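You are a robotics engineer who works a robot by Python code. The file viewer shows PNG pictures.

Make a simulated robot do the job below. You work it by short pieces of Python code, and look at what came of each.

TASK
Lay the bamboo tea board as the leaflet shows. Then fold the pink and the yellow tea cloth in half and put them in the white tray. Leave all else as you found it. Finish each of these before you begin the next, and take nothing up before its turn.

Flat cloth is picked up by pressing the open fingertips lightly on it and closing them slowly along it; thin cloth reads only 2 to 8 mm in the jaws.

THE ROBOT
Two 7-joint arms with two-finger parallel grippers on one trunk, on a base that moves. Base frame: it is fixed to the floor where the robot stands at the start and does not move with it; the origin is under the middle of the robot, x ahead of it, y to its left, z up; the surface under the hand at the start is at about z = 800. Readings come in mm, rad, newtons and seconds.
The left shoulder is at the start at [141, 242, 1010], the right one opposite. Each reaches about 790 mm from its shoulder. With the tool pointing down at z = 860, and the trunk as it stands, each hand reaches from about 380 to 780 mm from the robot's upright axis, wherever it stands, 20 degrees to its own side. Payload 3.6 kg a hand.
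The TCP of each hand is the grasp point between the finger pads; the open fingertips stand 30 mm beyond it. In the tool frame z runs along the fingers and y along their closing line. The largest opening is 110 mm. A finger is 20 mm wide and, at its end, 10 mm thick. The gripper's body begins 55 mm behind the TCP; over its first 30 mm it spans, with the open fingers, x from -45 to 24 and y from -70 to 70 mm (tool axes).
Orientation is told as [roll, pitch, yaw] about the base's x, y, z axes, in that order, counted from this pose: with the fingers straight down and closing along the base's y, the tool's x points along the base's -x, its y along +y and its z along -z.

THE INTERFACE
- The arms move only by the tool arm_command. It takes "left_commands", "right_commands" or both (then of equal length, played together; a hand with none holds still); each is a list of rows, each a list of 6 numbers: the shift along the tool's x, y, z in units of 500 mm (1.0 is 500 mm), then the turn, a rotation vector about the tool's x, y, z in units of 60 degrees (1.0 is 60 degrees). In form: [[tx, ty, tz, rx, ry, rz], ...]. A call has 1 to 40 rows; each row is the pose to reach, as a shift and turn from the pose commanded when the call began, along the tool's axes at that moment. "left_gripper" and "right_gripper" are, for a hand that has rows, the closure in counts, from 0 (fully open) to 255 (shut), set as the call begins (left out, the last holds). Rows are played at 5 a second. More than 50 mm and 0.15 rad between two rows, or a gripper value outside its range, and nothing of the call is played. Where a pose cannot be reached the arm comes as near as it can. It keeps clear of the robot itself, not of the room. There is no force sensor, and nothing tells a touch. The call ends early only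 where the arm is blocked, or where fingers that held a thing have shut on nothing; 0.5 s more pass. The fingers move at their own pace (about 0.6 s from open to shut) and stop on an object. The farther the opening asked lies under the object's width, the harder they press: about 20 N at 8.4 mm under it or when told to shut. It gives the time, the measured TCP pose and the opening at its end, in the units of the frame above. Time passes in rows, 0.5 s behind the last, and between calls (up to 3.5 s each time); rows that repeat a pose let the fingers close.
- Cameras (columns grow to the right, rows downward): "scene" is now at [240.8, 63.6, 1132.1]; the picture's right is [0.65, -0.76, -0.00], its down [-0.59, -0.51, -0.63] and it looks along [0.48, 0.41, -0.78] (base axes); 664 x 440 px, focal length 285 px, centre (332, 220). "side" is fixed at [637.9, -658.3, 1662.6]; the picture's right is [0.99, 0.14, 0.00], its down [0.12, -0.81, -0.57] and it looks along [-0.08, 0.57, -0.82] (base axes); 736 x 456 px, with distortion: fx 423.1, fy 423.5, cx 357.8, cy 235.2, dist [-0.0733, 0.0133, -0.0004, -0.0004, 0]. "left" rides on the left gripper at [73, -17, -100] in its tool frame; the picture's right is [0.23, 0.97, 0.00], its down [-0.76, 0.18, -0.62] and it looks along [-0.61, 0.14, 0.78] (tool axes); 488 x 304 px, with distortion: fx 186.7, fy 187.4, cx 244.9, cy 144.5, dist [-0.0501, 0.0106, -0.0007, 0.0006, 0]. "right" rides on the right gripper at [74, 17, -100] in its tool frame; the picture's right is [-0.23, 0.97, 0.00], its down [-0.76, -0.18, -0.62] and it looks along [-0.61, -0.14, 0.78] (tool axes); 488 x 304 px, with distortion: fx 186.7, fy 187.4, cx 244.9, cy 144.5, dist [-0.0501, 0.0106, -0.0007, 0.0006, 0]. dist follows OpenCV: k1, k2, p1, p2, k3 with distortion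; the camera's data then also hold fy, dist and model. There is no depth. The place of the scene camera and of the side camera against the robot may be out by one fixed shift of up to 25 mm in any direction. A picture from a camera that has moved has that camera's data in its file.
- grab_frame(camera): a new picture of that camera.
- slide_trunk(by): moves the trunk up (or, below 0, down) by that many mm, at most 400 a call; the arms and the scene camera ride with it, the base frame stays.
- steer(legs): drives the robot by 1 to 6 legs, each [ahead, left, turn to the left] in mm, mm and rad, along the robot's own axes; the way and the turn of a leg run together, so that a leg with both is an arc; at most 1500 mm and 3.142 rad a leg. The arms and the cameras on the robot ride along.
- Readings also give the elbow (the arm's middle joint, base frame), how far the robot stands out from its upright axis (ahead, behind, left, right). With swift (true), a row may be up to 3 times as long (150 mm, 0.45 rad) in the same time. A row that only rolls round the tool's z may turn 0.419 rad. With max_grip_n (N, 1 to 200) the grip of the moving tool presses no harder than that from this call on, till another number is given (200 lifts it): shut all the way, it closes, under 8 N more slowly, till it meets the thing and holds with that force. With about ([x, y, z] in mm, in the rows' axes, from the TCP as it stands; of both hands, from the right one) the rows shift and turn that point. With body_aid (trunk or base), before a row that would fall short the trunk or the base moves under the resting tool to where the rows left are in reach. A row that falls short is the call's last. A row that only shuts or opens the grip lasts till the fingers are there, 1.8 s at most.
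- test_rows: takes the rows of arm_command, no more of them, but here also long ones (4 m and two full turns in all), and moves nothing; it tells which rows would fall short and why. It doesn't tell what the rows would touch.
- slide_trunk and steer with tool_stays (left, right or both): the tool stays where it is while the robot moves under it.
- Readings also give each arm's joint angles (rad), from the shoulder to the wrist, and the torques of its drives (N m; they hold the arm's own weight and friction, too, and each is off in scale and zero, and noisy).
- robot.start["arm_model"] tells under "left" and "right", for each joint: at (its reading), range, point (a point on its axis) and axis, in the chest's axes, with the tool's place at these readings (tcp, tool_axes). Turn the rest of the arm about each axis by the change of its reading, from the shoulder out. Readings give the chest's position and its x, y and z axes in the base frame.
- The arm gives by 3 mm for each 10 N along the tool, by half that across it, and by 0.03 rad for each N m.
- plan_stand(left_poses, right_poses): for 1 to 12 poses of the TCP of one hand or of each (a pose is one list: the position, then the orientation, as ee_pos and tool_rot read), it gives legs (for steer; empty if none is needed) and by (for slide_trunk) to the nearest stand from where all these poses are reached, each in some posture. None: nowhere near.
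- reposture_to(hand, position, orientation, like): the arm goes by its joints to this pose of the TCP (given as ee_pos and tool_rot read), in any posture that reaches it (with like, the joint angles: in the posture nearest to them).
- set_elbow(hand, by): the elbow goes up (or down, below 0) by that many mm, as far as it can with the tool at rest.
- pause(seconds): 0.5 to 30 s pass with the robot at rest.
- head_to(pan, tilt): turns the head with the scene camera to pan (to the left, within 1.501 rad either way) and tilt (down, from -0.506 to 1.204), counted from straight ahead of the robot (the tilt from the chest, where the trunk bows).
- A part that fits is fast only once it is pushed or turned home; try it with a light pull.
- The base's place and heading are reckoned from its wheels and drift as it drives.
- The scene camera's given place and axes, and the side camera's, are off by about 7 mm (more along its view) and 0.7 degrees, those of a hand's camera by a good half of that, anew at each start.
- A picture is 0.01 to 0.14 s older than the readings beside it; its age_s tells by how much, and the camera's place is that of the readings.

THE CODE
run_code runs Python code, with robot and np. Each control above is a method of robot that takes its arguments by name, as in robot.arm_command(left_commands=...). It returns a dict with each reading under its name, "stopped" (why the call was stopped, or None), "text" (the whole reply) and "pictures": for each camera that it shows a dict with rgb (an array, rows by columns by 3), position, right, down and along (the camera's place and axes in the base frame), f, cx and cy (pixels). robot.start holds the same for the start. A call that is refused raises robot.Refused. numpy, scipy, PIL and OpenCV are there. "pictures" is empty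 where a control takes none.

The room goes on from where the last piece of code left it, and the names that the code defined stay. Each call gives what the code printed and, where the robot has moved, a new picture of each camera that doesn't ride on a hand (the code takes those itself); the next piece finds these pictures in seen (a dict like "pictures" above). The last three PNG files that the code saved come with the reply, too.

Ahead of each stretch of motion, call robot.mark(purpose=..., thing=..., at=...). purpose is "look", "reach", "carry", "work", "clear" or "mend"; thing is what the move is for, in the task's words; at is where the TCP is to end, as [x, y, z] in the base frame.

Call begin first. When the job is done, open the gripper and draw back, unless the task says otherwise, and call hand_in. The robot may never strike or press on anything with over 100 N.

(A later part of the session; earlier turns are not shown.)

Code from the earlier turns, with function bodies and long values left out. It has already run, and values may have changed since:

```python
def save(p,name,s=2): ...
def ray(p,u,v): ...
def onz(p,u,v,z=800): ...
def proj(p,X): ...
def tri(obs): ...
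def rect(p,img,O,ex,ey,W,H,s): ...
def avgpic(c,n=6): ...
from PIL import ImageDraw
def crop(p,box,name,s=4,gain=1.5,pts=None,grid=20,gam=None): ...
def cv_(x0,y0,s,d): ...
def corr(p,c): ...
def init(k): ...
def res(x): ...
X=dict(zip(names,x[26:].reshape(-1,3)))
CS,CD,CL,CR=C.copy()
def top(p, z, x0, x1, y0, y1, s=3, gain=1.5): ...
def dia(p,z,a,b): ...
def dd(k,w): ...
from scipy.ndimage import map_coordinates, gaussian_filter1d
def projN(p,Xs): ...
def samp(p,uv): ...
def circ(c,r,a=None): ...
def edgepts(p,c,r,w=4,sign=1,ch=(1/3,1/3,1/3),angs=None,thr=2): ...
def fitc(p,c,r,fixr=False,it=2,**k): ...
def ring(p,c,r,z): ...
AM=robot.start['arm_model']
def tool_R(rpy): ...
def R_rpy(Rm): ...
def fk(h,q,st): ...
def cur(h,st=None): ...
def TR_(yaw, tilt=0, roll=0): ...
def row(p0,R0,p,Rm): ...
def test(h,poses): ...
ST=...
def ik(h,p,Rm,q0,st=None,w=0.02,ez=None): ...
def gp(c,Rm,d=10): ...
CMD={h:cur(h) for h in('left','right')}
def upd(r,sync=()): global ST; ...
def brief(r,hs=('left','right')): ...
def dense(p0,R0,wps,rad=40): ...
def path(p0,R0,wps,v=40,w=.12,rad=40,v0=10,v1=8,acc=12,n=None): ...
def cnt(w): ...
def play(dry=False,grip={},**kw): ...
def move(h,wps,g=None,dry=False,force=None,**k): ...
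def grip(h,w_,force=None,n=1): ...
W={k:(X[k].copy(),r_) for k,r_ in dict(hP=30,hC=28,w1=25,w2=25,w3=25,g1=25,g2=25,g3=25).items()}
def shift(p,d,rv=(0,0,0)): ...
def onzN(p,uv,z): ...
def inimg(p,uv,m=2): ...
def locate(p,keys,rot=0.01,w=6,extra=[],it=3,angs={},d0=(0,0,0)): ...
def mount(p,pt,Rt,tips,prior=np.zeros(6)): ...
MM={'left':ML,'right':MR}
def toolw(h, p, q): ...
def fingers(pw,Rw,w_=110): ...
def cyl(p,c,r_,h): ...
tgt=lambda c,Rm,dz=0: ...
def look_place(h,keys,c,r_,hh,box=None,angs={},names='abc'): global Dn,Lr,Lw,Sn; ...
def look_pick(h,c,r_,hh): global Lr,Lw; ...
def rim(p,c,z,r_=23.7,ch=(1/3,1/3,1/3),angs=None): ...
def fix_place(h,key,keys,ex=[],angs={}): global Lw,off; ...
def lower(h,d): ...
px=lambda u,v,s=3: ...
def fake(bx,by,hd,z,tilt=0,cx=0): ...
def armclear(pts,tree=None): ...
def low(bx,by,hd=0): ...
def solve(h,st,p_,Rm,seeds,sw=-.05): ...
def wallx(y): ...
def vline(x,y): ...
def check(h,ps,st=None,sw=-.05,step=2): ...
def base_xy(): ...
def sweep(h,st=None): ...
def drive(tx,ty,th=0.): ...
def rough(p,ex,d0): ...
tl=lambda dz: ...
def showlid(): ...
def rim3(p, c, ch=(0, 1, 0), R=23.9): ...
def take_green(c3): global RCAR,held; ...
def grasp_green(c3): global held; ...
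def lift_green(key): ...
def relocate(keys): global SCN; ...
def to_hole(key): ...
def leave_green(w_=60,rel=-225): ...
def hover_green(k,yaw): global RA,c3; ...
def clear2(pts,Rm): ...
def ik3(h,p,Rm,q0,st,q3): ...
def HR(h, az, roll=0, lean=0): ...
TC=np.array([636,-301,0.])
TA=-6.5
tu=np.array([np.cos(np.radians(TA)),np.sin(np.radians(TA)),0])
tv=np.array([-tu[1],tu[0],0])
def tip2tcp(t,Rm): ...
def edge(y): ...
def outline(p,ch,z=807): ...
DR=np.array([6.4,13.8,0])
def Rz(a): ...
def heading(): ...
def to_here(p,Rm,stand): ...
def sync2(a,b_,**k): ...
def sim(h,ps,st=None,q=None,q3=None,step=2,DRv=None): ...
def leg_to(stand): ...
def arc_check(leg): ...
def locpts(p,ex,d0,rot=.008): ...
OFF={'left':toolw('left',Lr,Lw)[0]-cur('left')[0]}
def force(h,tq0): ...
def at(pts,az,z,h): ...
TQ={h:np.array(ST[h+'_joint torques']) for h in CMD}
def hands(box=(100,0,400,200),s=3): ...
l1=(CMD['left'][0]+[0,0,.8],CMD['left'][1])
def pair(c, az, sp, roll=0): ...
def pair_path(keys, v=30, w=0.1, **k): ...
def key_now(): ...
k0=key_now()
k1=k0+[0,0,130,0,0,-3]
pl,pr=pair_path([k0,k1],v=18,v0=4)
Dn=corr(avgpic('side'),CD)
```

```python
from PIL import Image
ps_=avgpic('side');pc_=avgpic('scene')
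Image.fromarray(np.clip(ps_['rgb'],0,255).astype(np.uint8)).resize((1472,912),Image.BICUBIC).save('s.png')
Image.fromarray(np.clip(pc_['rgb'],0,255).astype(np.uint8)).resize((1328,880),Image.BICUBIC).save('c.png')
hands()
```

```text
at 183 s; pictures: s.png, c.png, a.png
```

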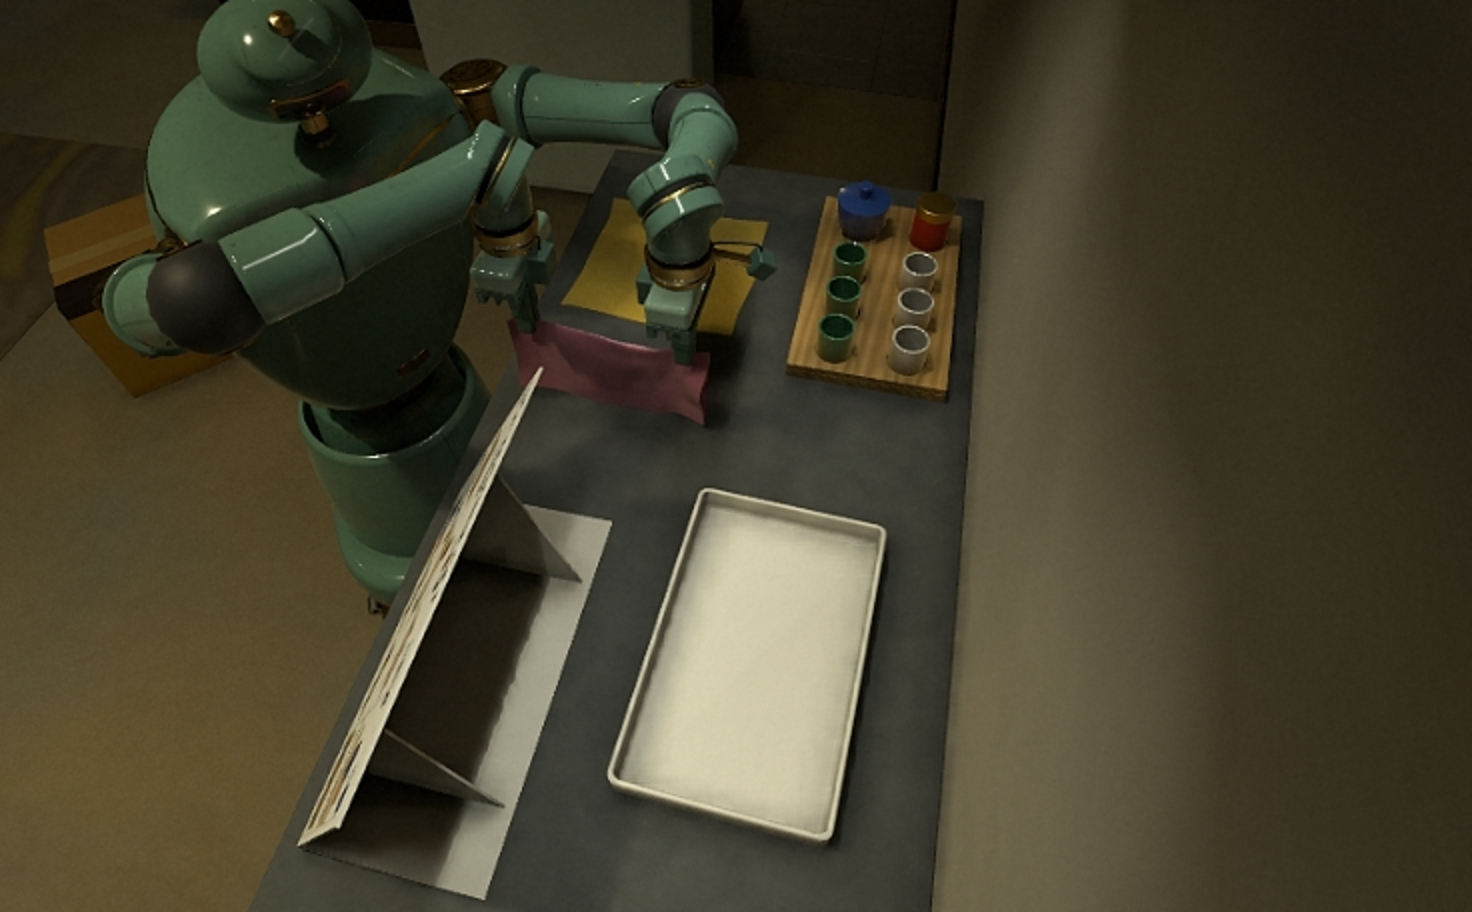

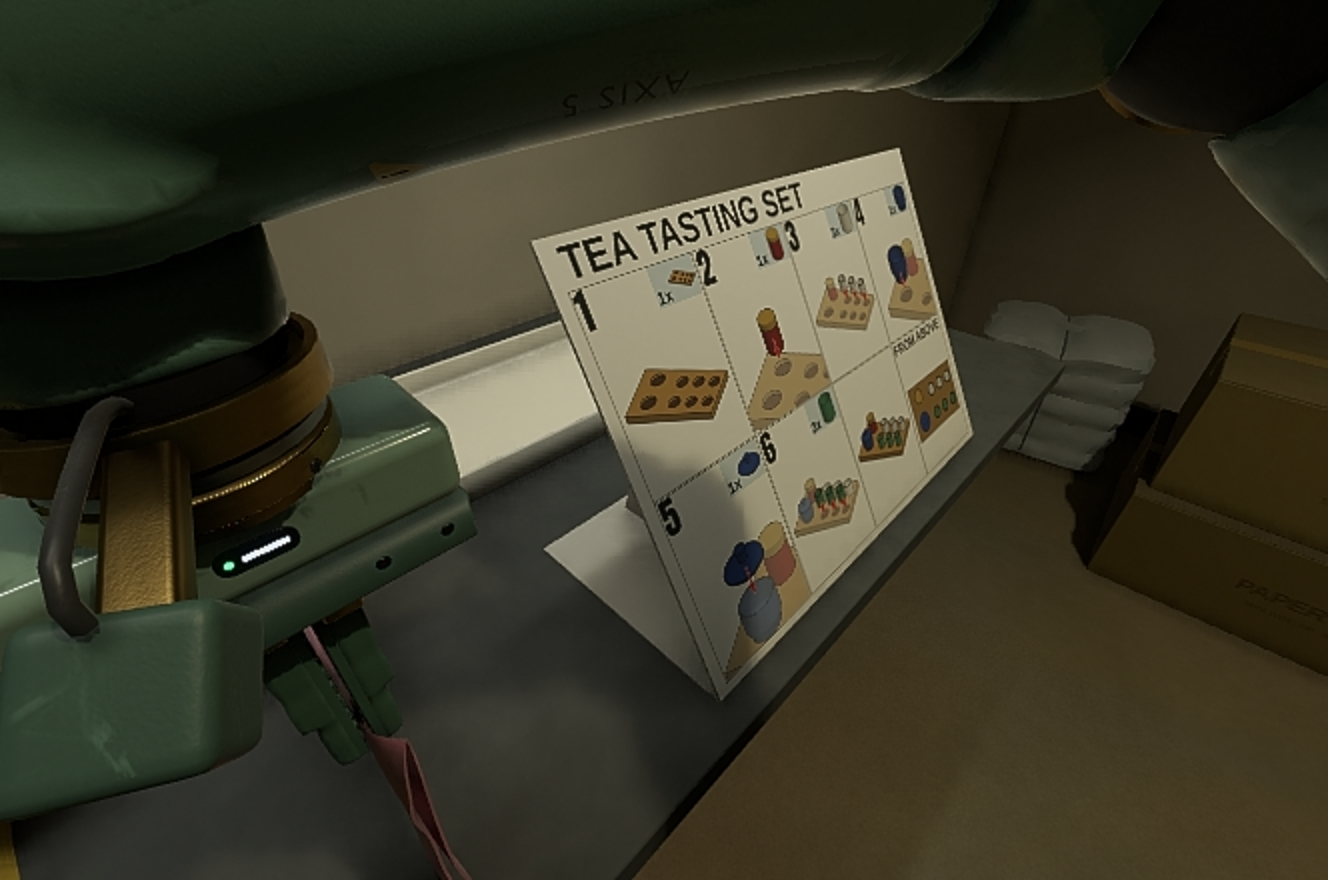

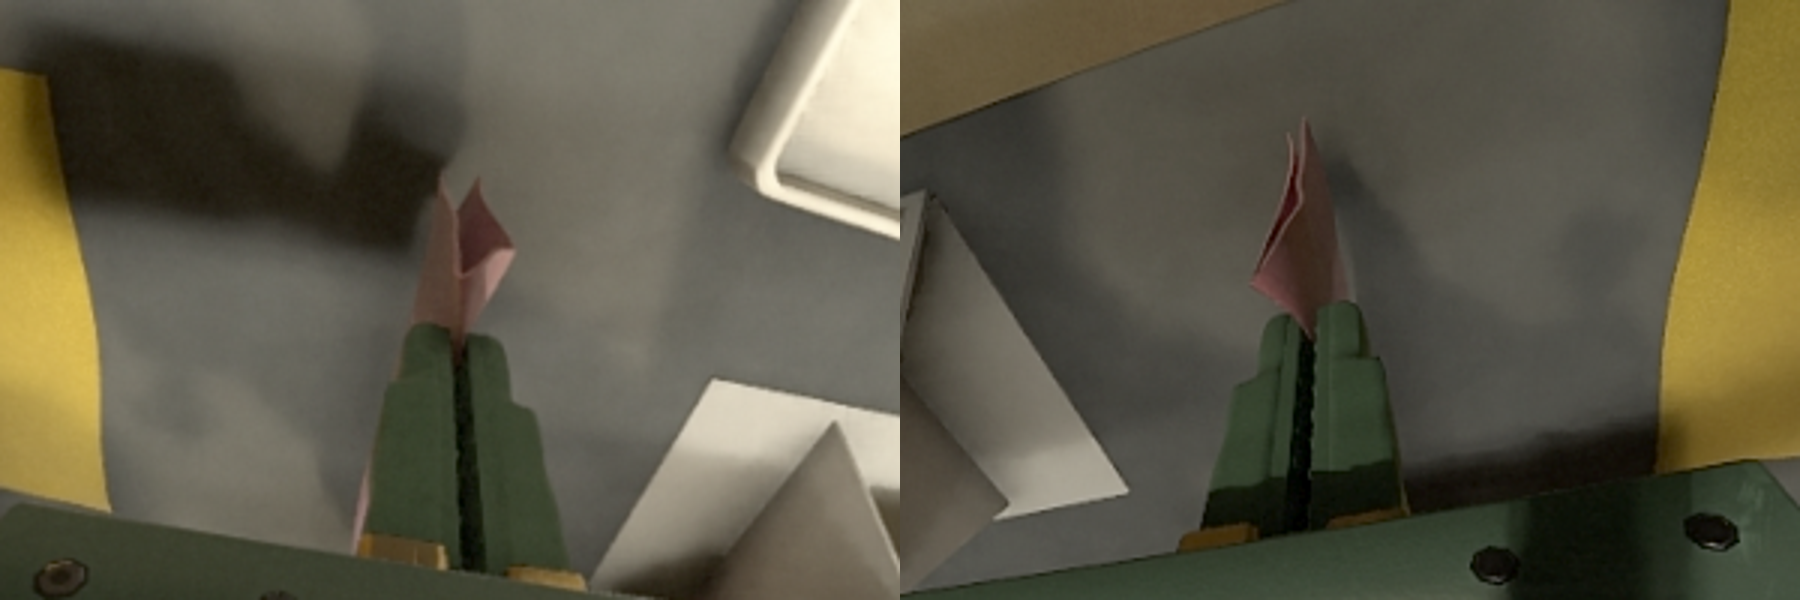

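```python
def arc2(leg,qs,st=None):
    st=st or ST
    b=np.r_[base_xy(),0];h=heading();out={k:[] for k in qs};ed=[];tp=[]
    for t in np.linspace(0,1,12):
        th=leg[2]*t;V=np.eye(2) if abs(th)<1e-6 else np.array([[np.sin(th),-(1-np.cos(th))],[1-np.cos(th),np.sin(th)]])/th
        bb=b+Rz(h)@np.r_[V@np.array(leg[:2])*t,0]+DR;Rr=Rz(np.degrees(th));tt=[]
        for k in qs:
            pts,Rm=fk(k,qs[k],st);P_=(pts-b)@Rr.T+bb;out[k].append(int(clear2(P_,Rr@Rm)));tt.append(P_[-1])
        tp.append(np.mean(tt,0).round().astype(int).tolist())
        cs=[bb+Rz(h+np.degrees(th))@[335,s*290,0] for s in(1,-1)];ed.append((int(edge(bb[1])-bb[0]),int(max(c[0]-edge(c[1]) for c in cs))))
    print(out,'\n edge dist, base inset',ed,'\n',tp[::3],tp[-1])
k0=key_now();print(k0, AM['right']['range'])
STAND=(edge(-230)-240,-230,-5);leg=leg_to(STAND);print(STAND,leg)
for z,az,roll,c in [(990,-32,18,(590,25)),(960,-32,18,(590,25)),(990,-32,18,(600,70))]:
    pl,pr=pair_path([k0,(c[0],c[1],z,az,roll,k0[5])],v=30,w=.09)
    print('---',z,az,roll,c);play(left=pl,right=pr,dry=True)
    ql=sim('left',pl,step=3)
    for q3 in(-1.7,-2.0,-2.4):
        qr=sim('right',pr,q3=q3,step=3);arc2(leg,{'left':ql,'right':qr})
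```

```text
[415.47   2.2  931.9  -96.55   0.   191.87] [[-1.15192, 2.96706], [-0.40143, 2.56563], [-2.56563, 2.56563], [0.03491, 2.51327], [-2.86234, 2.86234], [-2.86234, 2.86234], [-3.00197, 3.00197]]
(-8.050000000000011, -230, -5) [190.40545743284173, -409.0440513199386, 0.45418198503719615]
--- 990 -32 18 (590, 25)
17 rows: every row is in reach
left [(117, 0), (155, 0), (208, 0), (259, 0), (303, 0), (316, 0), (316, 0)] 
   end [ 2.16  0.77 -1.33  1.45  2.27 -2.18 -0.15] min [ 2.06  0.41 -1.33  1.38  2.27 -2.4  -0.77] max [ 2.16  0.77 -1.33  1.45  2.56 -2.18 -0.15]
right [(107, 0), (108, 0), (86, 0), (78, 0), (65, 0), (79, 0), (76, 0)] 
   end [ 2.36 -0.3  -1.7   0.64  2.4  -1.92  0.  ] min [ 2.36 -0.3  -1.7   0.64  2.4  -2.    0.  ] max [ 2.49  0.11 -1.7   1.76  2.67 -1.71  1.64]
{'left': [316, 304, 293, 280, 266, 253, 240, 228, 217, 208, 200, 188], 'right': [76, 62, 53, 54, 55, 48, 43, 37, 31, 24, 16, 8]} 
 edge dist, base inset [(331, 98), (331, 93), (330, 89), (326, 86), (321, 83), (314, 82), (306, 82), (296, 83), (284, 85), (271, 88), (256, 92), (240, 96)] 
 [[589, 44, 1019], [599, 3, 1019], [615, -37, 1019], [635, -74, 1019]] [651, -98, 1019]
right [(107, 0), (108, 0), (86, 0), (78, 0), (65, 0), (79, 0), (76, 0)] 
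   end [ 2.47 -0.33 -2.    0.64  2.66 -1.77 -0.11] min [ 2.47 -0.33 -2.    0.64  2.66 -1.78 -0.11] max [ 2.77  0.03 -1.97  1.76  2.82 -1.41  1.31]
{'left': [316, 304, 293, 280, 266, 253, 240, 228, 217, 208, 200, 188], 'right': [76, 62, 53, 54, 64, 68, 63, 58, 52, 45, 38, 28]} 
 edge dist, base inset [(331, 98), (331, 93), (330, 89), (326, 86), (321, 83), (314, 82), (306, 82), (296, 83), (284, 85), (271, 88), (256, 92), (240, 96)] 
 [[589, 44, 1019], [599, 3, 1019], [615, -37, 1019], [635, -74, 1019]] [651, -98, 1019]
right [(107, 0), (108, 0), (86, 0), (78, 0), (65, 0), (78, 0), (76, 0)] 
   end [ 2.52 -0.36 -2.17  0.64  2.82 -1.7  -0.18] min [ 2.52 -0.36 -2.17  0.64  2.82 -1.71 -0.18] max [ 2.77  0.03 -1.97  1.76  2.82 -1.41  1.31]
{'left': [316, 304, 293, 280, 266, 253, 240, 228, 217, 208, 200, 188], 'right': [76, 62, 53, 54, 63, 74, 73, 68, 62, 56, 49, 39]} 
 edge dist, base inset [(331, 98), (331, 93), (330, 89), (326, 86), (321, 83), (314, 82), (306, 82), (296, 83), (284, 85), (271, 88), (256, 92), (240, 96)] 
 [[588, 44, 1019], [599, 3, 1019], [615, -37, 1019], [635, -74, 1019]] [651, -98, 1019]
--- 960 -32 18 (590, 25)
17 rows: every row is in reach
left [(117, 0), (155, 0), (210, 0), (260, 0), (299, 0), (311, 0), (311, 0)] 
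   end [ 2.1   0.8  -1.33  1.51  2.2  -2.11 -0.17] min [ 2.06  0.41 -1.33  1.39  2.2  -2.4  -0.77] max [ 2.1   0.8  -1.33  1.51  2.56 -2.11 -0.17]
right [(107, 0), (108, 0), (86, 0), (73, 0), (56, 0), (78, 0), (76, 0)] 
   end [ 2.31 -0.26 -1.7   0.76  2.32 -1.86  0.04] min [ 2.31 -0.26 -1.7   0.76  2.32 -1.97  0.04] max [ 2.49  0.11 -1.7   1.76  2.66 -1.71  1.64]
{'left': [311, 299, 288, 277, 264, 250, 237, 225, 215, 205, 197, 188], 'right': [76, 61, 48, 38, 34, 30, 25, 20, 15, 9, 2, -5]} 
 edge dist, base inset [(331, 98), (331, 93), (330, 89), (326, 86), (321, 83), (314, 82), (306, 82), (296, 83), (284, 85), (271, 88), (256, 92), (240, 96)] 
 [[589, 44, 989], [599, 3, 989], [615, -37, 989], [635, -74, 989]] [651, -98, 989]
right [(107, 0), (108, 0), (86, 0), (73, 0), (56, 0), (78, 0), (76, 0)] 
   end [ 2.44 -0.29 -2.    0.76  2.58 -1.68 -0.08] min [ 2.44 -0.29 -2.    0.76  2.58 -1.69 -0.08] max [ 2.77  0.03 -1.98  1.76  2.82 -1.41  1.31]
{'left': [311, 299, 288, 277, 264, 250, 237, 225, 215, 205, 197, 188], 'right': [76, 61, 52, 51, 51, 49, 49, 45, 40, 35, 30, 20]} 
 edge dist, base inset [(331, 98), (331, 93), (330, 89), (326, 86), (321, 83), (314, 82), (306, 82), (296, 83), (284, 85), (271, 88), (256, 92), (240, 96)] 
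 [[589, 44, 989], [599, 3, 989], [615, -37, 989], [635, -74, 989]] [651, -98, 989]
right [(107, 0), (108, 0), (86, 0), (73, 0), (56, 0), (78, 0), (76, 0)] 
   end [ 2.54 -0.35 -2.25  0.76  2.82 -1.56 -0.2 ] min [ 2.54 -0.35 -2.25  0.76  2.82 -1.57 -0.2 ] max [ 2.77  0.03 -1.98  1.76  2.82 -1.41  1.31]
{'left': [311, 299, 288, 277, 264, 250, 237, 225, 215, 205, 197, 188], 'right': [76, 61, 52, 51, 56, 59, 60, 61, 58, 53, 48, 40]} 
 edge dist, base inset [(331, 98), (331, 93), (330, 89), (326, 86), (321, 83), (314, 82), (306, 82), (296, 83), (284, 85), (271, 88), (256, 92), (240, 96)] 
 [[589, 44, 989], [599, 3, 989], [615, -37, 989], [635, -74, 989]] [651, -98, 989]
--- 990 -32 18 (600, 70)
17 rows: right hand would fall short: row 15, 16, 17 (row 15: joint 2 at its end (1 is at the shoulder); short by 4.0 mm and 0.017 rad; no clear posture reaches the last pose from here; it does with the base 100.0 mm ahead and 0.0 to the left and the trunk moved by 150.0; with body_aid the robot looks for a place from which the rows are in reach)
left [(117, 0), (162, 0), (223, 0), (282, 0), (337, 0), (359, 0), (359, 0)] 
   end [ 2.17  0.89 -1.33  1.49  2.29 -2.19 -0.22] min [ 2.06  0.41 -1.33  1.39  2.29 -2.4  -0.77] max [ 2.17  0.89 -1.33  1.49  2.57 -2.19 -0.22]
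right [(107, 0), (116, 0), (104, 0), (101, 0), (98, 0), (107, 14), (107, 14)] 
   end [ 2.33 -0.36 -1.58  0.65  2.29 -1.95  0.1 ] min [ 2.33 -0.36 -1.7   0.65  2.29 -2.    0.1 ] max [ 2.5   0.11 -1.58  1.76  2.68 -1.71  1.64]
{'left': [359, 346, 334, 322, 308, 294, 279, 266, 252, 236, 212, 188], 'right': [107, 88, 71, 58, 48, 42, 36, 31, 24, 18, 10, 3]} 
 edge dist, base inset [(331, 98), (331, 93), (330, 89), (326, 86), (321, 83), (314, 82), (306, 82), (296, 83), (284, 85), (271, 88), (256, 92), (240, 96)] 
 [[593, 86, 1017], [599, 45, 1017], [609, 6, 1017], [624, -33, 1017]] [637, -57, 1017]
right [(107, 0), (116, 0), (104, 0), (101, 0), (98, 0), (108, 14), (107, 14)] 
   end [ 2.33 -0.36 -1.59  0.65  2.3  -1.95  0.09] min [ 2.33 -0.36 -2.    0.65  2.3  -1.96  0.09] max [ 2.77  0.03 -1.59  1.76  2.82 -1.41  1.31]
{'left': [359, 346, 334, 322, 308, 294, 279, 266, 252, 236, 212, 188], 'right': [107, 89, 72, 58, 49, 43, 37, 32, 25, 19, 11, 4]} 
 edge dist, base inset [(331, 98), (331, 93), (330, 89), (326, 86), (321, 83), (314, 82), (306, 82), (296, 83), (284, 85), (271, 88), (256, 92), (240, 96)] 
 [[593, 86, 1017], [599, 45, 1017], [609, 6, 1017], [624, -33, 1017]] [637, -57, 1017]
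right [(107, 0), (116, 0), (104, 0), (101, 0), (98, 0), (109, 14), (108, 14)] 
   end [ 2.34 -0.36 -1.6   0.65  2.31 -1.94  0.09] min [ 2.34 -0.36 -2.05  0.65  2.31 -1.95  0.09] max [ 2.77  0.03 -1.6   1.76  2.82 -1.41  1.31]
{'left': [359, 346, 334, 322, 308, 294, 279, 266, 252, 236, 212, 188], 'right': [108, 90, 73, 60, 51, 44, 38, 33, 26, 20, 12, 5]} 
 edge dist, base inset [(331, 98), (331, 93), (330, 89), (326, 86), (321, 83), (314, 82), (306, 82), (296, 83), (284, 85), (271, 88), (256, 92), (240, 96)] 
 [[593, 86, 1017], [599, 45, 1017], [609, 6, 1017], [624, -33, 1017]] [637, -57, 1017]
at 183 s; pictures: scene, side
```

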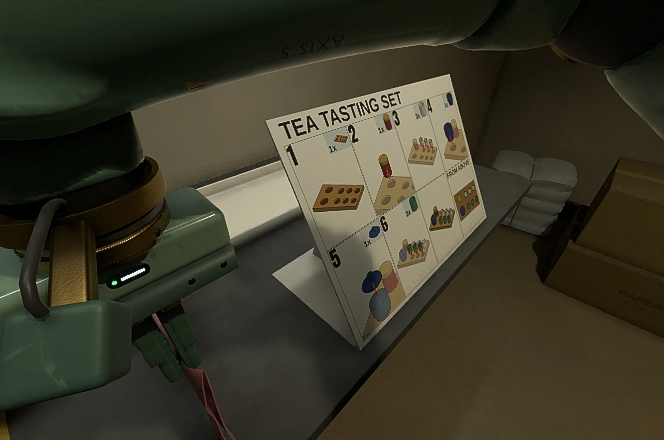

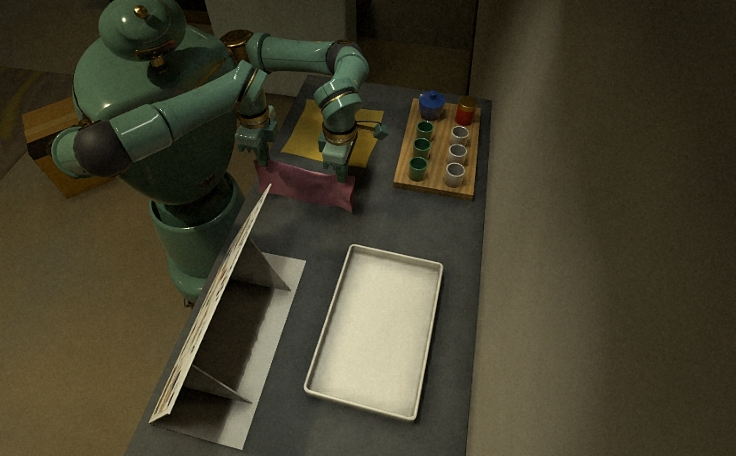

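```python
print(W, ST['trunk travel left (down, up)'], TC, tu, tv)
def traykey(u,z,roll,v=0,sp=192):
    c=np.array(TC[:2])+u*np.array(tu[:2])+v*np.array(tv[:2]);return (c[0],c[1],z,TA if abs(TA)>1 else np.degrees(TA),roll,sp)
def simend(keys,stand,qs,q3=-2.4,step=3):
    st=low(*stand);pl,pr=pair_path(keys,v=30,w=.09)
    sim('left',pl,st=st,q=qs[0],step=step,DRv=np.zeros(3));sim('right',pr,st=st,q=qs[1],q3=q3,step=step,DRv=np.zeros(3))
for z,az,roll,c in [(1000,-32,26,(590,15)),(1000,-32,34,(600,15))]:
    pl,pr=pair_path([k0,(c[0],c[1],z,az,roll,k0[5])],v=30,w=.09)
    print('---',z,az,roll,c);play(left=pl,right=pr,dry=True)
    ql=sim('left',pl,step=3)
    for q3 in(-2.0,-2.4):
        qr=sim('right',pr,q3=q3,step=3);arc2(leg,{'left':ql,'right':qr})
    simend([(660,-105,z,-6,roll,192),traykey(88,935,24,v=20),traykey(30,868,22,v=20),traykey(-20,835,20,v=20),traykey(-45,838,20,v=20)],STAND,(ql,qr))
```

```text
{'hP': (array([713.24, 381.61, 829.36]), 30), 'hC': (array([815.36, 372.87, 829.36]), 28), 'w1': (array([796.04, 267.6 , 829.36]), 25), 'w2': (array([789.65, 195.08, 829.36]), 25), 'w3': (array([783.33, 122.63, 829.36]), 25), 'g1': (array([700.92, 275.51, 829.36]), 25), 'g2': (array([694.69, 203.34, 829.36]), 25), 'g3': (array([688.43, 130.78, 829.36]), 25)} [-131.0, 632.0] [ 636. -301.    0.] [ 0.99 -0.11  0.  ] [0.11 0.99 0.  ]
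--- 1000 -32 26 (590, 15)
18 rows: every row is in reach
left [(117, 0), (153, 0), (200, 0), (247, 0), (289, 0), (307, 0), (308, 0)] 
   end [ 2.17  0.82 -1.33  1.58  2.12 -2.03 -0.17] min [ 2.06  0.41 -1.33  1.39  2.12 -2.4  -0.77] max [ 2.17  0.82 -1.33  1.58  2.56 -2.03 -0.17]
right [(107, 0), (108, 0), (90, 0), (86, 0), (64, 0), (77, 0), (71, 0)] 
   end [ 2.55 -0.23 -2.    0.9   2.48 -1.59 -0.04] min [ 2.55 -0.23 -2.    0.9   2.48 -1.7  -0.04] max [ 2.77  0.03 -1.97  1.76  2.82 -1.41  1.32]
{'left': [308, 296, 284, 272, 257, 242, 229, 216, 205, 195, 186, 180], 'right': [71, 54, 43, 43, 54, 67, 73, 76, 74, 69, 62, 50]} 
 edge dist, base inset [(331, 98), (331, 93), (330, 89), (326, 86), (321, 83), (314, 82), (306, 82), (296, 83), (284, 85), (271, 88), (256, 92), (240, 96)] 
 [[585, 36, 1027], [597, -6, 1027], [614, -45, 1027], [635, -83, 1027]] [652, -106, 1027]
right [(107, 0), (108, 0), (90, 0), (86, 0), (64, 0), (77, 0), (71, 0)] 
   end [ 2.7  -0.33 -2.35  0.9   2.82 -1.39 -0.24] min [ 2.7  -0.33 -2.35  0.9   2.82 -1.62 -0.24] max [ 2.77  0.03 -1.97  1.76  2.82 -1.39  1.32]
{'left': [308, 296, 284, 272, 257, 242, 229, 216, 205, 195, 186, 180], 'right': [71, 54, 43, 43, 54, 67, 73, 76, 84, 96, 91, 81]} 
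 edge dist, base inset [(331, 98), (331, 93), (330, 89), (326, 86), (321, 83), (314, 82), (306, 82), (296, 83), (284, 85), (271, 88), (256, 92), (240, 96)] 
 [[585, 36, 1027], [597, -6, 1027], [614, -45, 1027], [635, -83, 1027]] [652, -106, 1027]
left [(175, 0), (163, 0), (153, 0), (127, 0), (98, 0), (64, 0), (64, 0)] 
   end [ 1.81  0.51 -1.33  1.82  1.88 -2.04  0.34] min [ 1.81  0.34 -1.33  1.29  1.84 -2.04 -0.15] max [ 2.17  0.81 -1.33  1.82  2.12 -1.93  0.34]
right [(84, 0), (80, 0), (61, 0), (51, 0), (49, 0), (34, 0), (34, 0)] 
   end [ 2.65  0.2  -2.4   1.81  2.11 -0.93  0.03] min [ 2.58 -0.32 -2.4   0.94  2.11 -1.37 -0.4 ] max [ 2.72  0.2  -2.35  1.81  2.82 -0.93  0.03]
--- 1000 -32 34 (600, 15)
18 rows: every row is in reach
left [(117, 0), (156, 0), (205, 0), (253, 0), (294, 0), (311, 0), (312, 0)] 
   end [ 2.14  0.89 -1.33  1.69  1.94 -1.87 -0.21] min [ 2.06  0.41 -1.33  1.4   1.94 -2.39 -0.78] max [ 2.14  0.89 -1.33  1.69  2.56 -1.87 -0.21]
right [(107, 0), (110, 0), (94, 0), (94, 0), (71, 0), (82, 0), (75, 0)] 
   end [ 2.57 -0.21 -2.    1.03  2.28 -1.47  0.05] min [ 2.57 -0.21 -2.    1.03  2.28 -1.7   0.05] max [ 2.77  0.03 -1.98  1.76  2.82 -1.41  1.32]
{'left': [312, 298, 286, 273, 260, 246, 232, 219, 206, 196, 187, 179], 'right': [75, 57, 44, 42, 48, 56, 67, 70, 76, 73, 68, 55]} 
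 edge dist, base inset [(331, 98), (331, 93), (330, 89), (326, 86), (321, 83), (314, 82), (306, 82), (296, 83), (284, 85), (271, 88), (256, 92), (240, 96)] 
 [[592, 38, 1025], [604, -3, 1025], [620, -42, 1025], [641, -79, 1025]] [657, -101, 1025]
right [(107, 0), (110, 0), (94, 0), (94, 0), (71, 0), (82, 0), (75, 0)] 
   end [ 2.77 -0.35 -2.4   1.03  2.69 -1.19 -0.2 ] min [ 2.74 -0.36 -2.4   1.03  2.69 -1.61 -0.2 ] max [ 2.85  0.03 -1.98  1.76  2.82 -1.19  1.32]
{'left': [312, 298, 286, 273, 260, 246, 232, 219, 206, 196, 187, 179], 'right': [75, 57, 44, 42, 48, 56, 67, 70, 77, 89, 94, 97]} 
 edge dist, base inset [(331, 98), (331, 93), (330, 89), (326, 86), (321, 83), (314, 82), (306, 82), (296, 83), (284, 85), (271, 88), (256, 92), (240, 96)] 
 [[592, 38, 1025], [604, -3, 1025], [620, -42, 1025], [641, -79, 1025]] [657, -101, 1025]
left [(165, 0), (155, 0), (150, 0), (127, 0), (98, 0), (64, 0), (64, 0)] 
   end [ 1.81  0.51 -1.33  1.82  1.88 -2.04  0.34] min [ 1.81  0.34 -1.33  1.34  1.84 -2.04 -0.16] max [ 2.15  0.89 -1.33  1.82  1.96 -1.89  0.34]
right [(100, 0), (93, 0), (65, 0), (51, 0), (49, 0), (34, 0), (34, 0)] 
   end [ 2.65  0.2  -2.4   1.81  2.11 -0.93  0.03] min [ 2.58 -0.32 -2.4   1.13  2.11 -1.15 -0.37] max [ 2.82  0.2  -2.4   1.81  2.69 -0.93  0.03]
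at 183 s; pictures: scene, side
```

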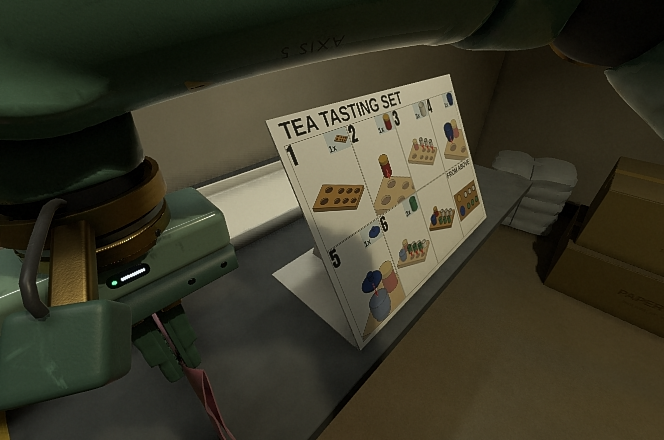

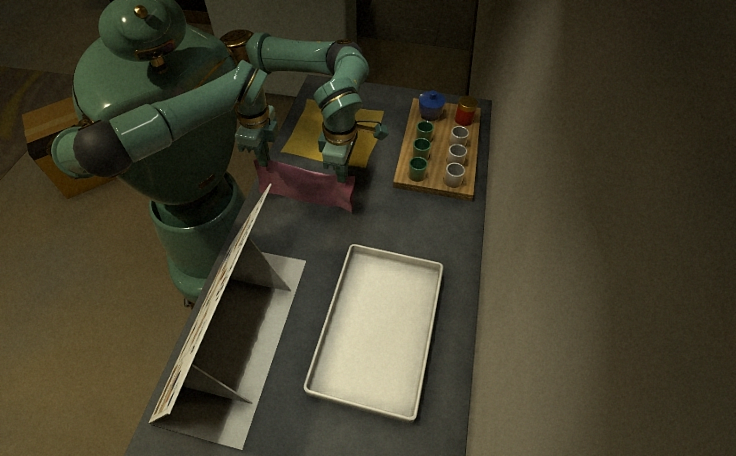

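```python
kc=(608,12,1005,-32,26,k0[5]-1)
pl,pr=pair_path([k0,(505,12,980,-66,12,k0[5]-.5),kc],v=28,w=.085,rad=80)
play(left=pl,right=pr,dry=True);sim('right',pr,step=2)
t=robot.test_rows(left_commands=[row(*CMD['left'],p,Rm) for p,Rm in pl],right_commands=[row(*CMD['right'],p,Rm) for p,Rm in pr])['text']
if 'every row is in reach' in t:
    robot.mark(purpose='carry',thing='pink tea cloth',at=pr[-1][0].tolist())
    r=play(left=pl,right=pr)
    hands((60,0,440,220),2)
    arc2(leg_to(STAND),{h:ST[h+'_joint angles'] for h in CMD})
```

```text
18 rows: every row is in reach
right [(107, 0), (108, 0), (105, 0), (92, 0), (89, 0), (82, 0), (72, 0), (85, 0), (76, 0), (75, 0)] 
   end [ 2.38 -0.28 -1.7   0.7   2.24 -1.81 -0.01] min [ 2.38 -0.28 -1.7   0.7   2.24 -2.04 -0.01] max [ 2.49  0.1  -1.7   1.75  2.7  -1.72  1.64]
t 186.6 stopped None chest [36.6, 137.1, 1017.2] base [-68.0, 200.3, -0.54]
left [ 648.   101.1 1031.6] [0.457, 0.0, -2.129] w 2.4 dcmd [ 0.6  1.2 -0.4] [-0.1 -0.2  0. ] elbow [480.0, 383.9, 1067.9] q [ 2.12  0.78 -1.24  1.48  2.09 -2.09 -0.21]
right [ 546.3  -61.9 1031.6] [-0.452, 0.0, 1.016] w 2.4 dcmd [ 0.   0.1 -0.4] [0.1 0.1 0.2] elbow [221.1, -122.2, 1112.1] q [ 2.25 -0.28 -1.37  0.7   1.98 -2.    0.07]
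{'left': [317, 305, 293, 280, 266, 253, 240, 229, 219, 210, 203, 188], 'right': [75, 63, 52, 43, 35, 28, 22, 16, 9, 2, -6, -13]} 
 edge dist, base inset [(331, 98), (331, 93), (330, 89), (326, 86), (321, 84), (314, 82), (306, 82), (296, 83), (284, 85), (271, 88), (256, 92), (239, 96)] 
 [[603, 33, 1033], [615, -6, 1033], [631, -43, 1033], [652, -79, 1033]] [669, -101, 1033]
at 187 s; pictures: scene, side, a.png
```

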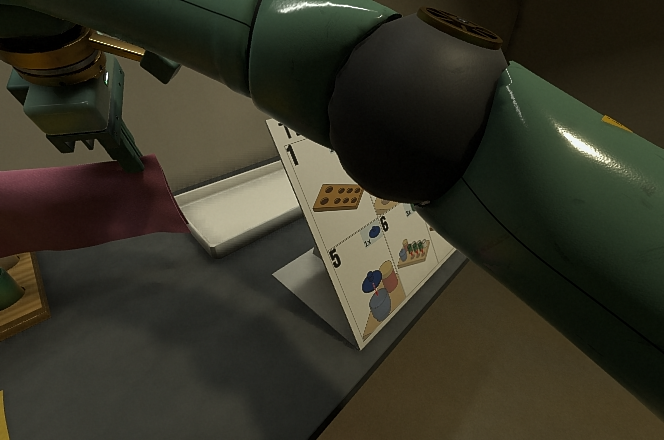

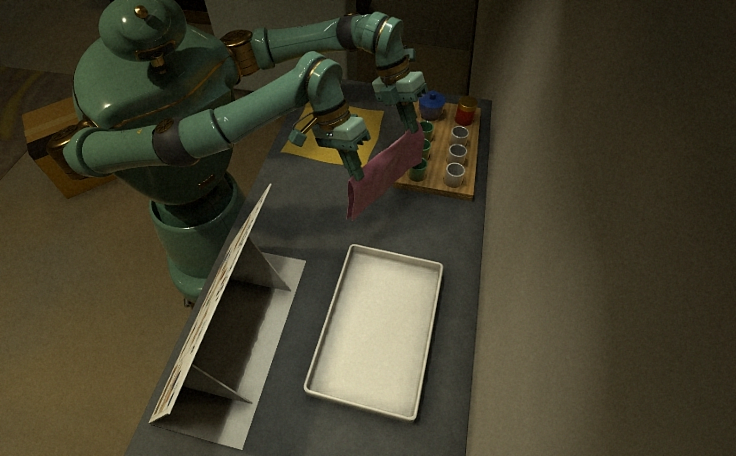

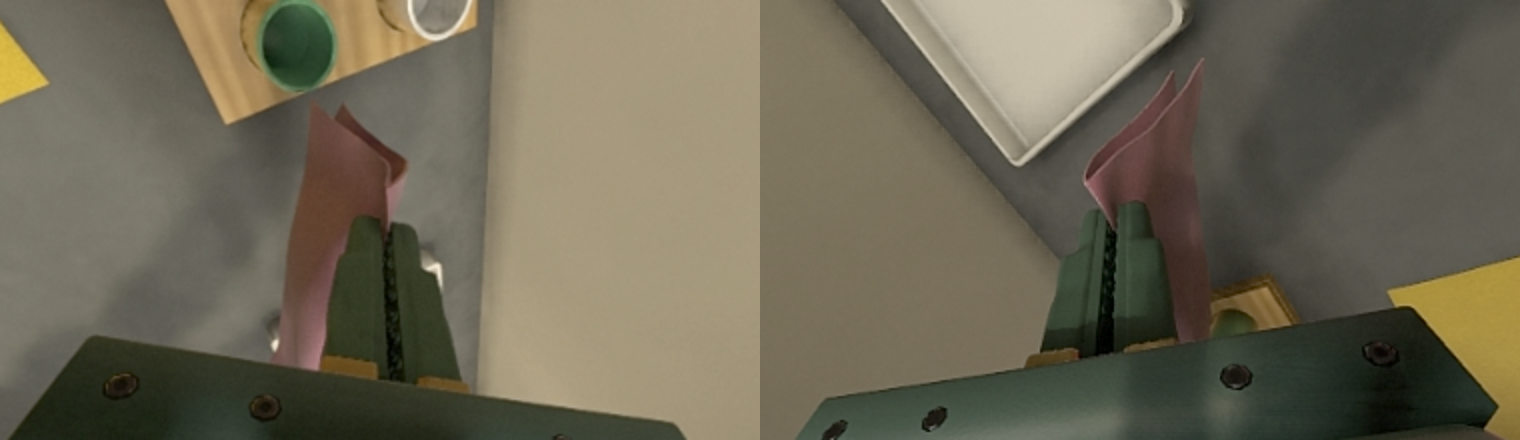

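```python
q=np.array(ST['right_joint angles'])
for q3 in(-1.37,-1.8,-2.0,-2.2,-2.3,-2.4):
    qq,e,pts=ik3('right',*CMD['right'],q,ST,q3);print(q3,qq,round(e,1),pts[3])
qq,e,pts=ik3('right',*CMD['right'],q,ST,-2.3);by=float(pts[3][2]-fk('right',q,ST)[0][3][2]);print(by)
robot.mark(purpose='carry',thing='pink tea cloth',at=CMD['right'][0].tolist())
r=upd(robot.set_elbow(hand='right',by=by));brief(r);print(r['text'][:300])
arc2(leg_to(STAND),{h:ST[h+'_joint angles'] for h in CMD})
```

```text
-1.37 [ 2.25 -0.28 -1.37  0.7   1.98 -2.01  0.07] 0.0 [ 221.31 -121.97 1111.55]
-1.8 [ 2.42 -0.29 -1.8   0.7   2.33 -1.76 -0.05] 0.0 [ 208.38 -113.62 1145.78]
-2.0 [ 2.5  -0.31 -2.    0.7   2.51 -1.65 -0.12] 0.0 [ 202.57 -103.78 1159.21]
-2.2 [ 2.57 -0.35 -2.2   0.7   2.7  -1.56 -0.2 ] 0.0 [ 197.34  -90.8  1169.98]
-2.3 [ 2.58 -0.36 -2.25  0.7   2.75 -1.54 -0.22] 0.0 [ 196.18  -87.37 1172.14]
-2.4 [ 2.58 -0.36 -2.25  0.7   2.75 -1.54 -0.22] 0.1 [ 196.09  -87.34 1172.29]
59.931007146230286
t 188.5 stopped None chest [36.1, 137.2, 1018.1] base [-68.0, 200.3, -0.54]
left [ 648.1  101.1 1031.3] [0.455, 0.0, -2.129] w 2.4 dcmd [ 0.7  1.2 -0.7] [-0.  -0.1  0. ] elbow [480.0, 384.0, 1068.9] q [ 2.11  0.78 -1.24  1.48  2.09 -2.09 -0.21]
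right [ 547.   -61.2 1031.6] [-0.452, 0.0, 1.014] w 2.4 dcmd [ 0.7  0.8 -0.4] [0.1 0.1 0.1] elbow [199.1, -94.0, 1166.1] q [ 2.54 -0.34 -2.13  0.69  2.63 -1.59 -0.18]
time_s: 188.5
left_ee_pos: [648.1, 101.1, 1031.3]
left_tool_rot: [0.455, 0.0, -2.129]
left_gripper_width: 2.4
left_joint angles: [2.112, 0.775, -1.244, 1.484, 2.089, -2.086, -0.211]
left_joint torques: [16.26, -1.11, 6.23, 0.17, -0.37, 0.21, 0.06]
left_elbow: [480.0, 384.0, 1068.9]
right_ee_pos: [54
{'left': [316, 305, 293, 280, 266, 253, 241, 229, 219, 210, 203, 188], 'right': [76, 64, 59, 62, 73, 79, 78, 74, 68, 62, 55, 44]} 
 edge dist, base inset [(332, 97), (332, 92), (330, 88), (327, 85), (321, 83), (315, 82), (306, 82), (296, 83), (284, 85), (271, 88), (256, 92), (240, 96)] 
 [[603, 34, 1032], [615, -5, 1032], [632, -43, 1032], [653, -78, 1032]] [669, -100, 1032]
at 189 s; pictures: scene, side
```

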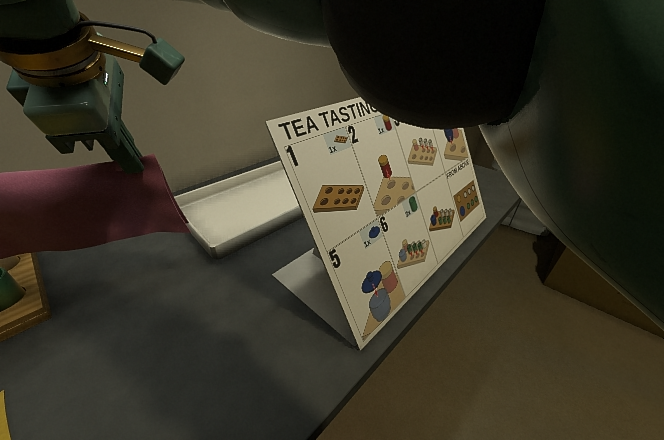

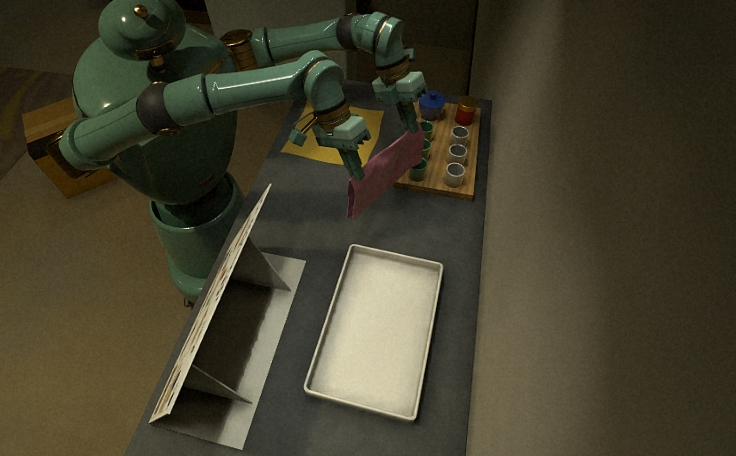

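```python
leg=leg_to(STAND);print(leg)
b0=np.r_[base_xy(),0];h0=heading();CM0=dict(CMD)
robot.mark(purpose='carry',thing='pink tea cloth',at=[655,-208,1032])
r=upd(robot.steer(legs=[leg]),sync=['left','right']);brief(r);print(key_now(),heading())
for h in CMD:
    pts,Rm=fk(h,ST[h+'_joint angles'],ST);print(h,clear2(pts+DR,Rm))
hands((0,0,488,304),2)
```

```text
[190.73389157725728, -409.04849979302855, 0.45423352501344205]
t 192.8 stopped None chest [110.1, -242.8, 1018.5] base [-12.8, -233.3, -0.084]
left [ 675.2   -5.3 1031.3] [0.456, -0.002, -1.672] w 2.4 dcmd [0. 0. 0.] [0. 0. 0.] elbow [400.0, 174.1, 1068.9] q [ 2.11  0.78 -1.24  1.48  2.09 -2.09 -0.21]
right [ 656.1 -195.6 1031.6] [-0.452, 0.002, 1.473] w 2.4 dcmd [0. 0. 0.] [0. 0. 0.] elbow [358.1, -379.0, 1166.9] q [ 2.54 -0.34 -2.13  0.69  2.63 -1.59 -0.18]
[ 678.74 -101.81 1004.49   -5.76   26.01  191.21] -4.806940158921654
left 195.63867698008158
right 43.62777341130344
at 193 s; pictures: scene, side, a.png
```

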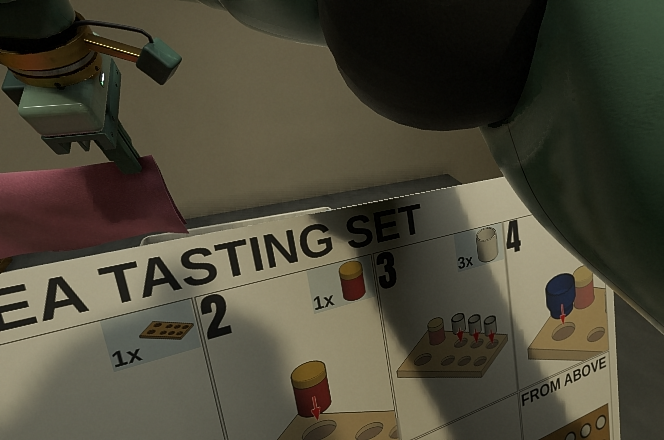

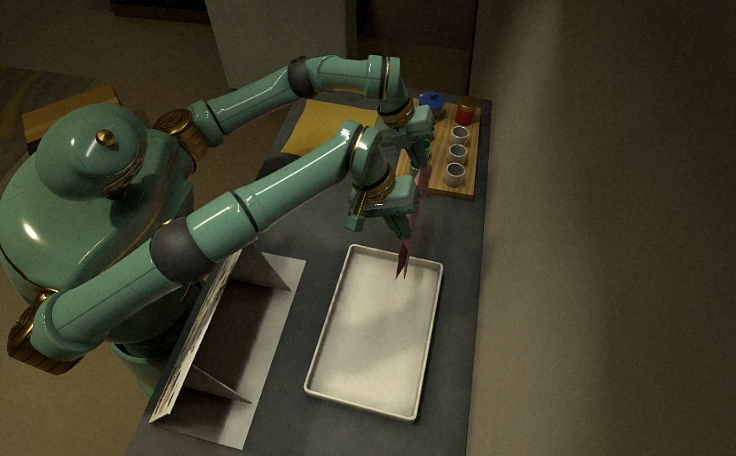

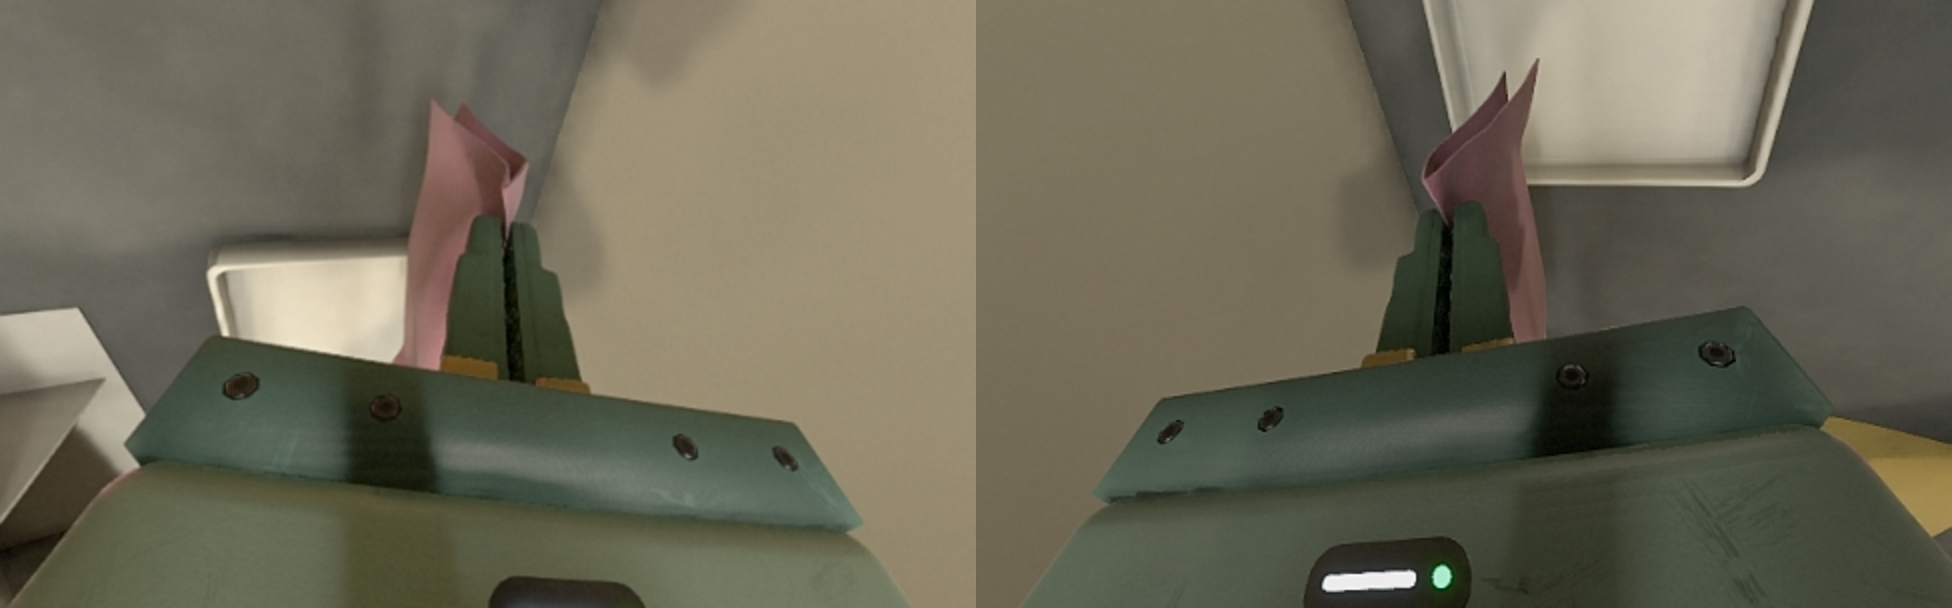

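```python
print(list(X.keys()))
RIM=np.array([[759,-143,838],[721,-483,838],[512,-458,838],[550,-118,838.]])
def overlay(p,lines,s=3,gam=.7,box=None):
    a=(255*(p['rgb']/255.)**gam).astype(np.uint8);im=Image.fromarray(a).resize((a.shape[1]*s,a.shape[0]*s),Image.BICUBIC);d=ImageDraw.Draw(im)
    for A_,B_ in lines:
        for P_ in np.linspace(A_,B_,25):
            if (P_-p['position'])@np.array(p['along'])<20: continue
            u=(proj(p,P_)+.5)*s;d.ellipse([u[0]-1,u[1]-1,u[0]+1,u[1]+1],fill=(255,0,0))
    if box: im=im.crop([b*s for b in box])
    return im
rimL=[(RIM[i],RIM[(i+1)%4]) for i in range(4)]
PH={h:avgpic(h) for h in('left','right')}
ims=[overlay(shift(corr(PH[h],MM[h]),OFF[h],np.zeros(3)),rimL,box=bx) for h,bx in(('left',(0,0,300,220)),('right',(188,0,488,220)))]
Image.fromarray(np.hstack([np.array(i) for i in ims])).save('a.png')
overlay(corr(avgpic('side'),CD),rimL,s=4,box=(250,150,500,440)).save('s.png')
```

```text
['A', 'B', 'C', 'G1', 'bFL', 'bFR', 'bNL', 'bNR', 'bNRb', 'cad', 'fL', 'fR', 'g1', 'g2', 'g3', 'hC', 'hP', 'knob', 'pFL', 'pFR', 'pNL', 'tBL', 'tFL', 'trFL', 'trFR', 'trNR', 'w1', 'w2', 'w3', 'yFL', 'yFR', 'yNL', 'yNR']
at 193 s; pictures: a.png, s.png
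```

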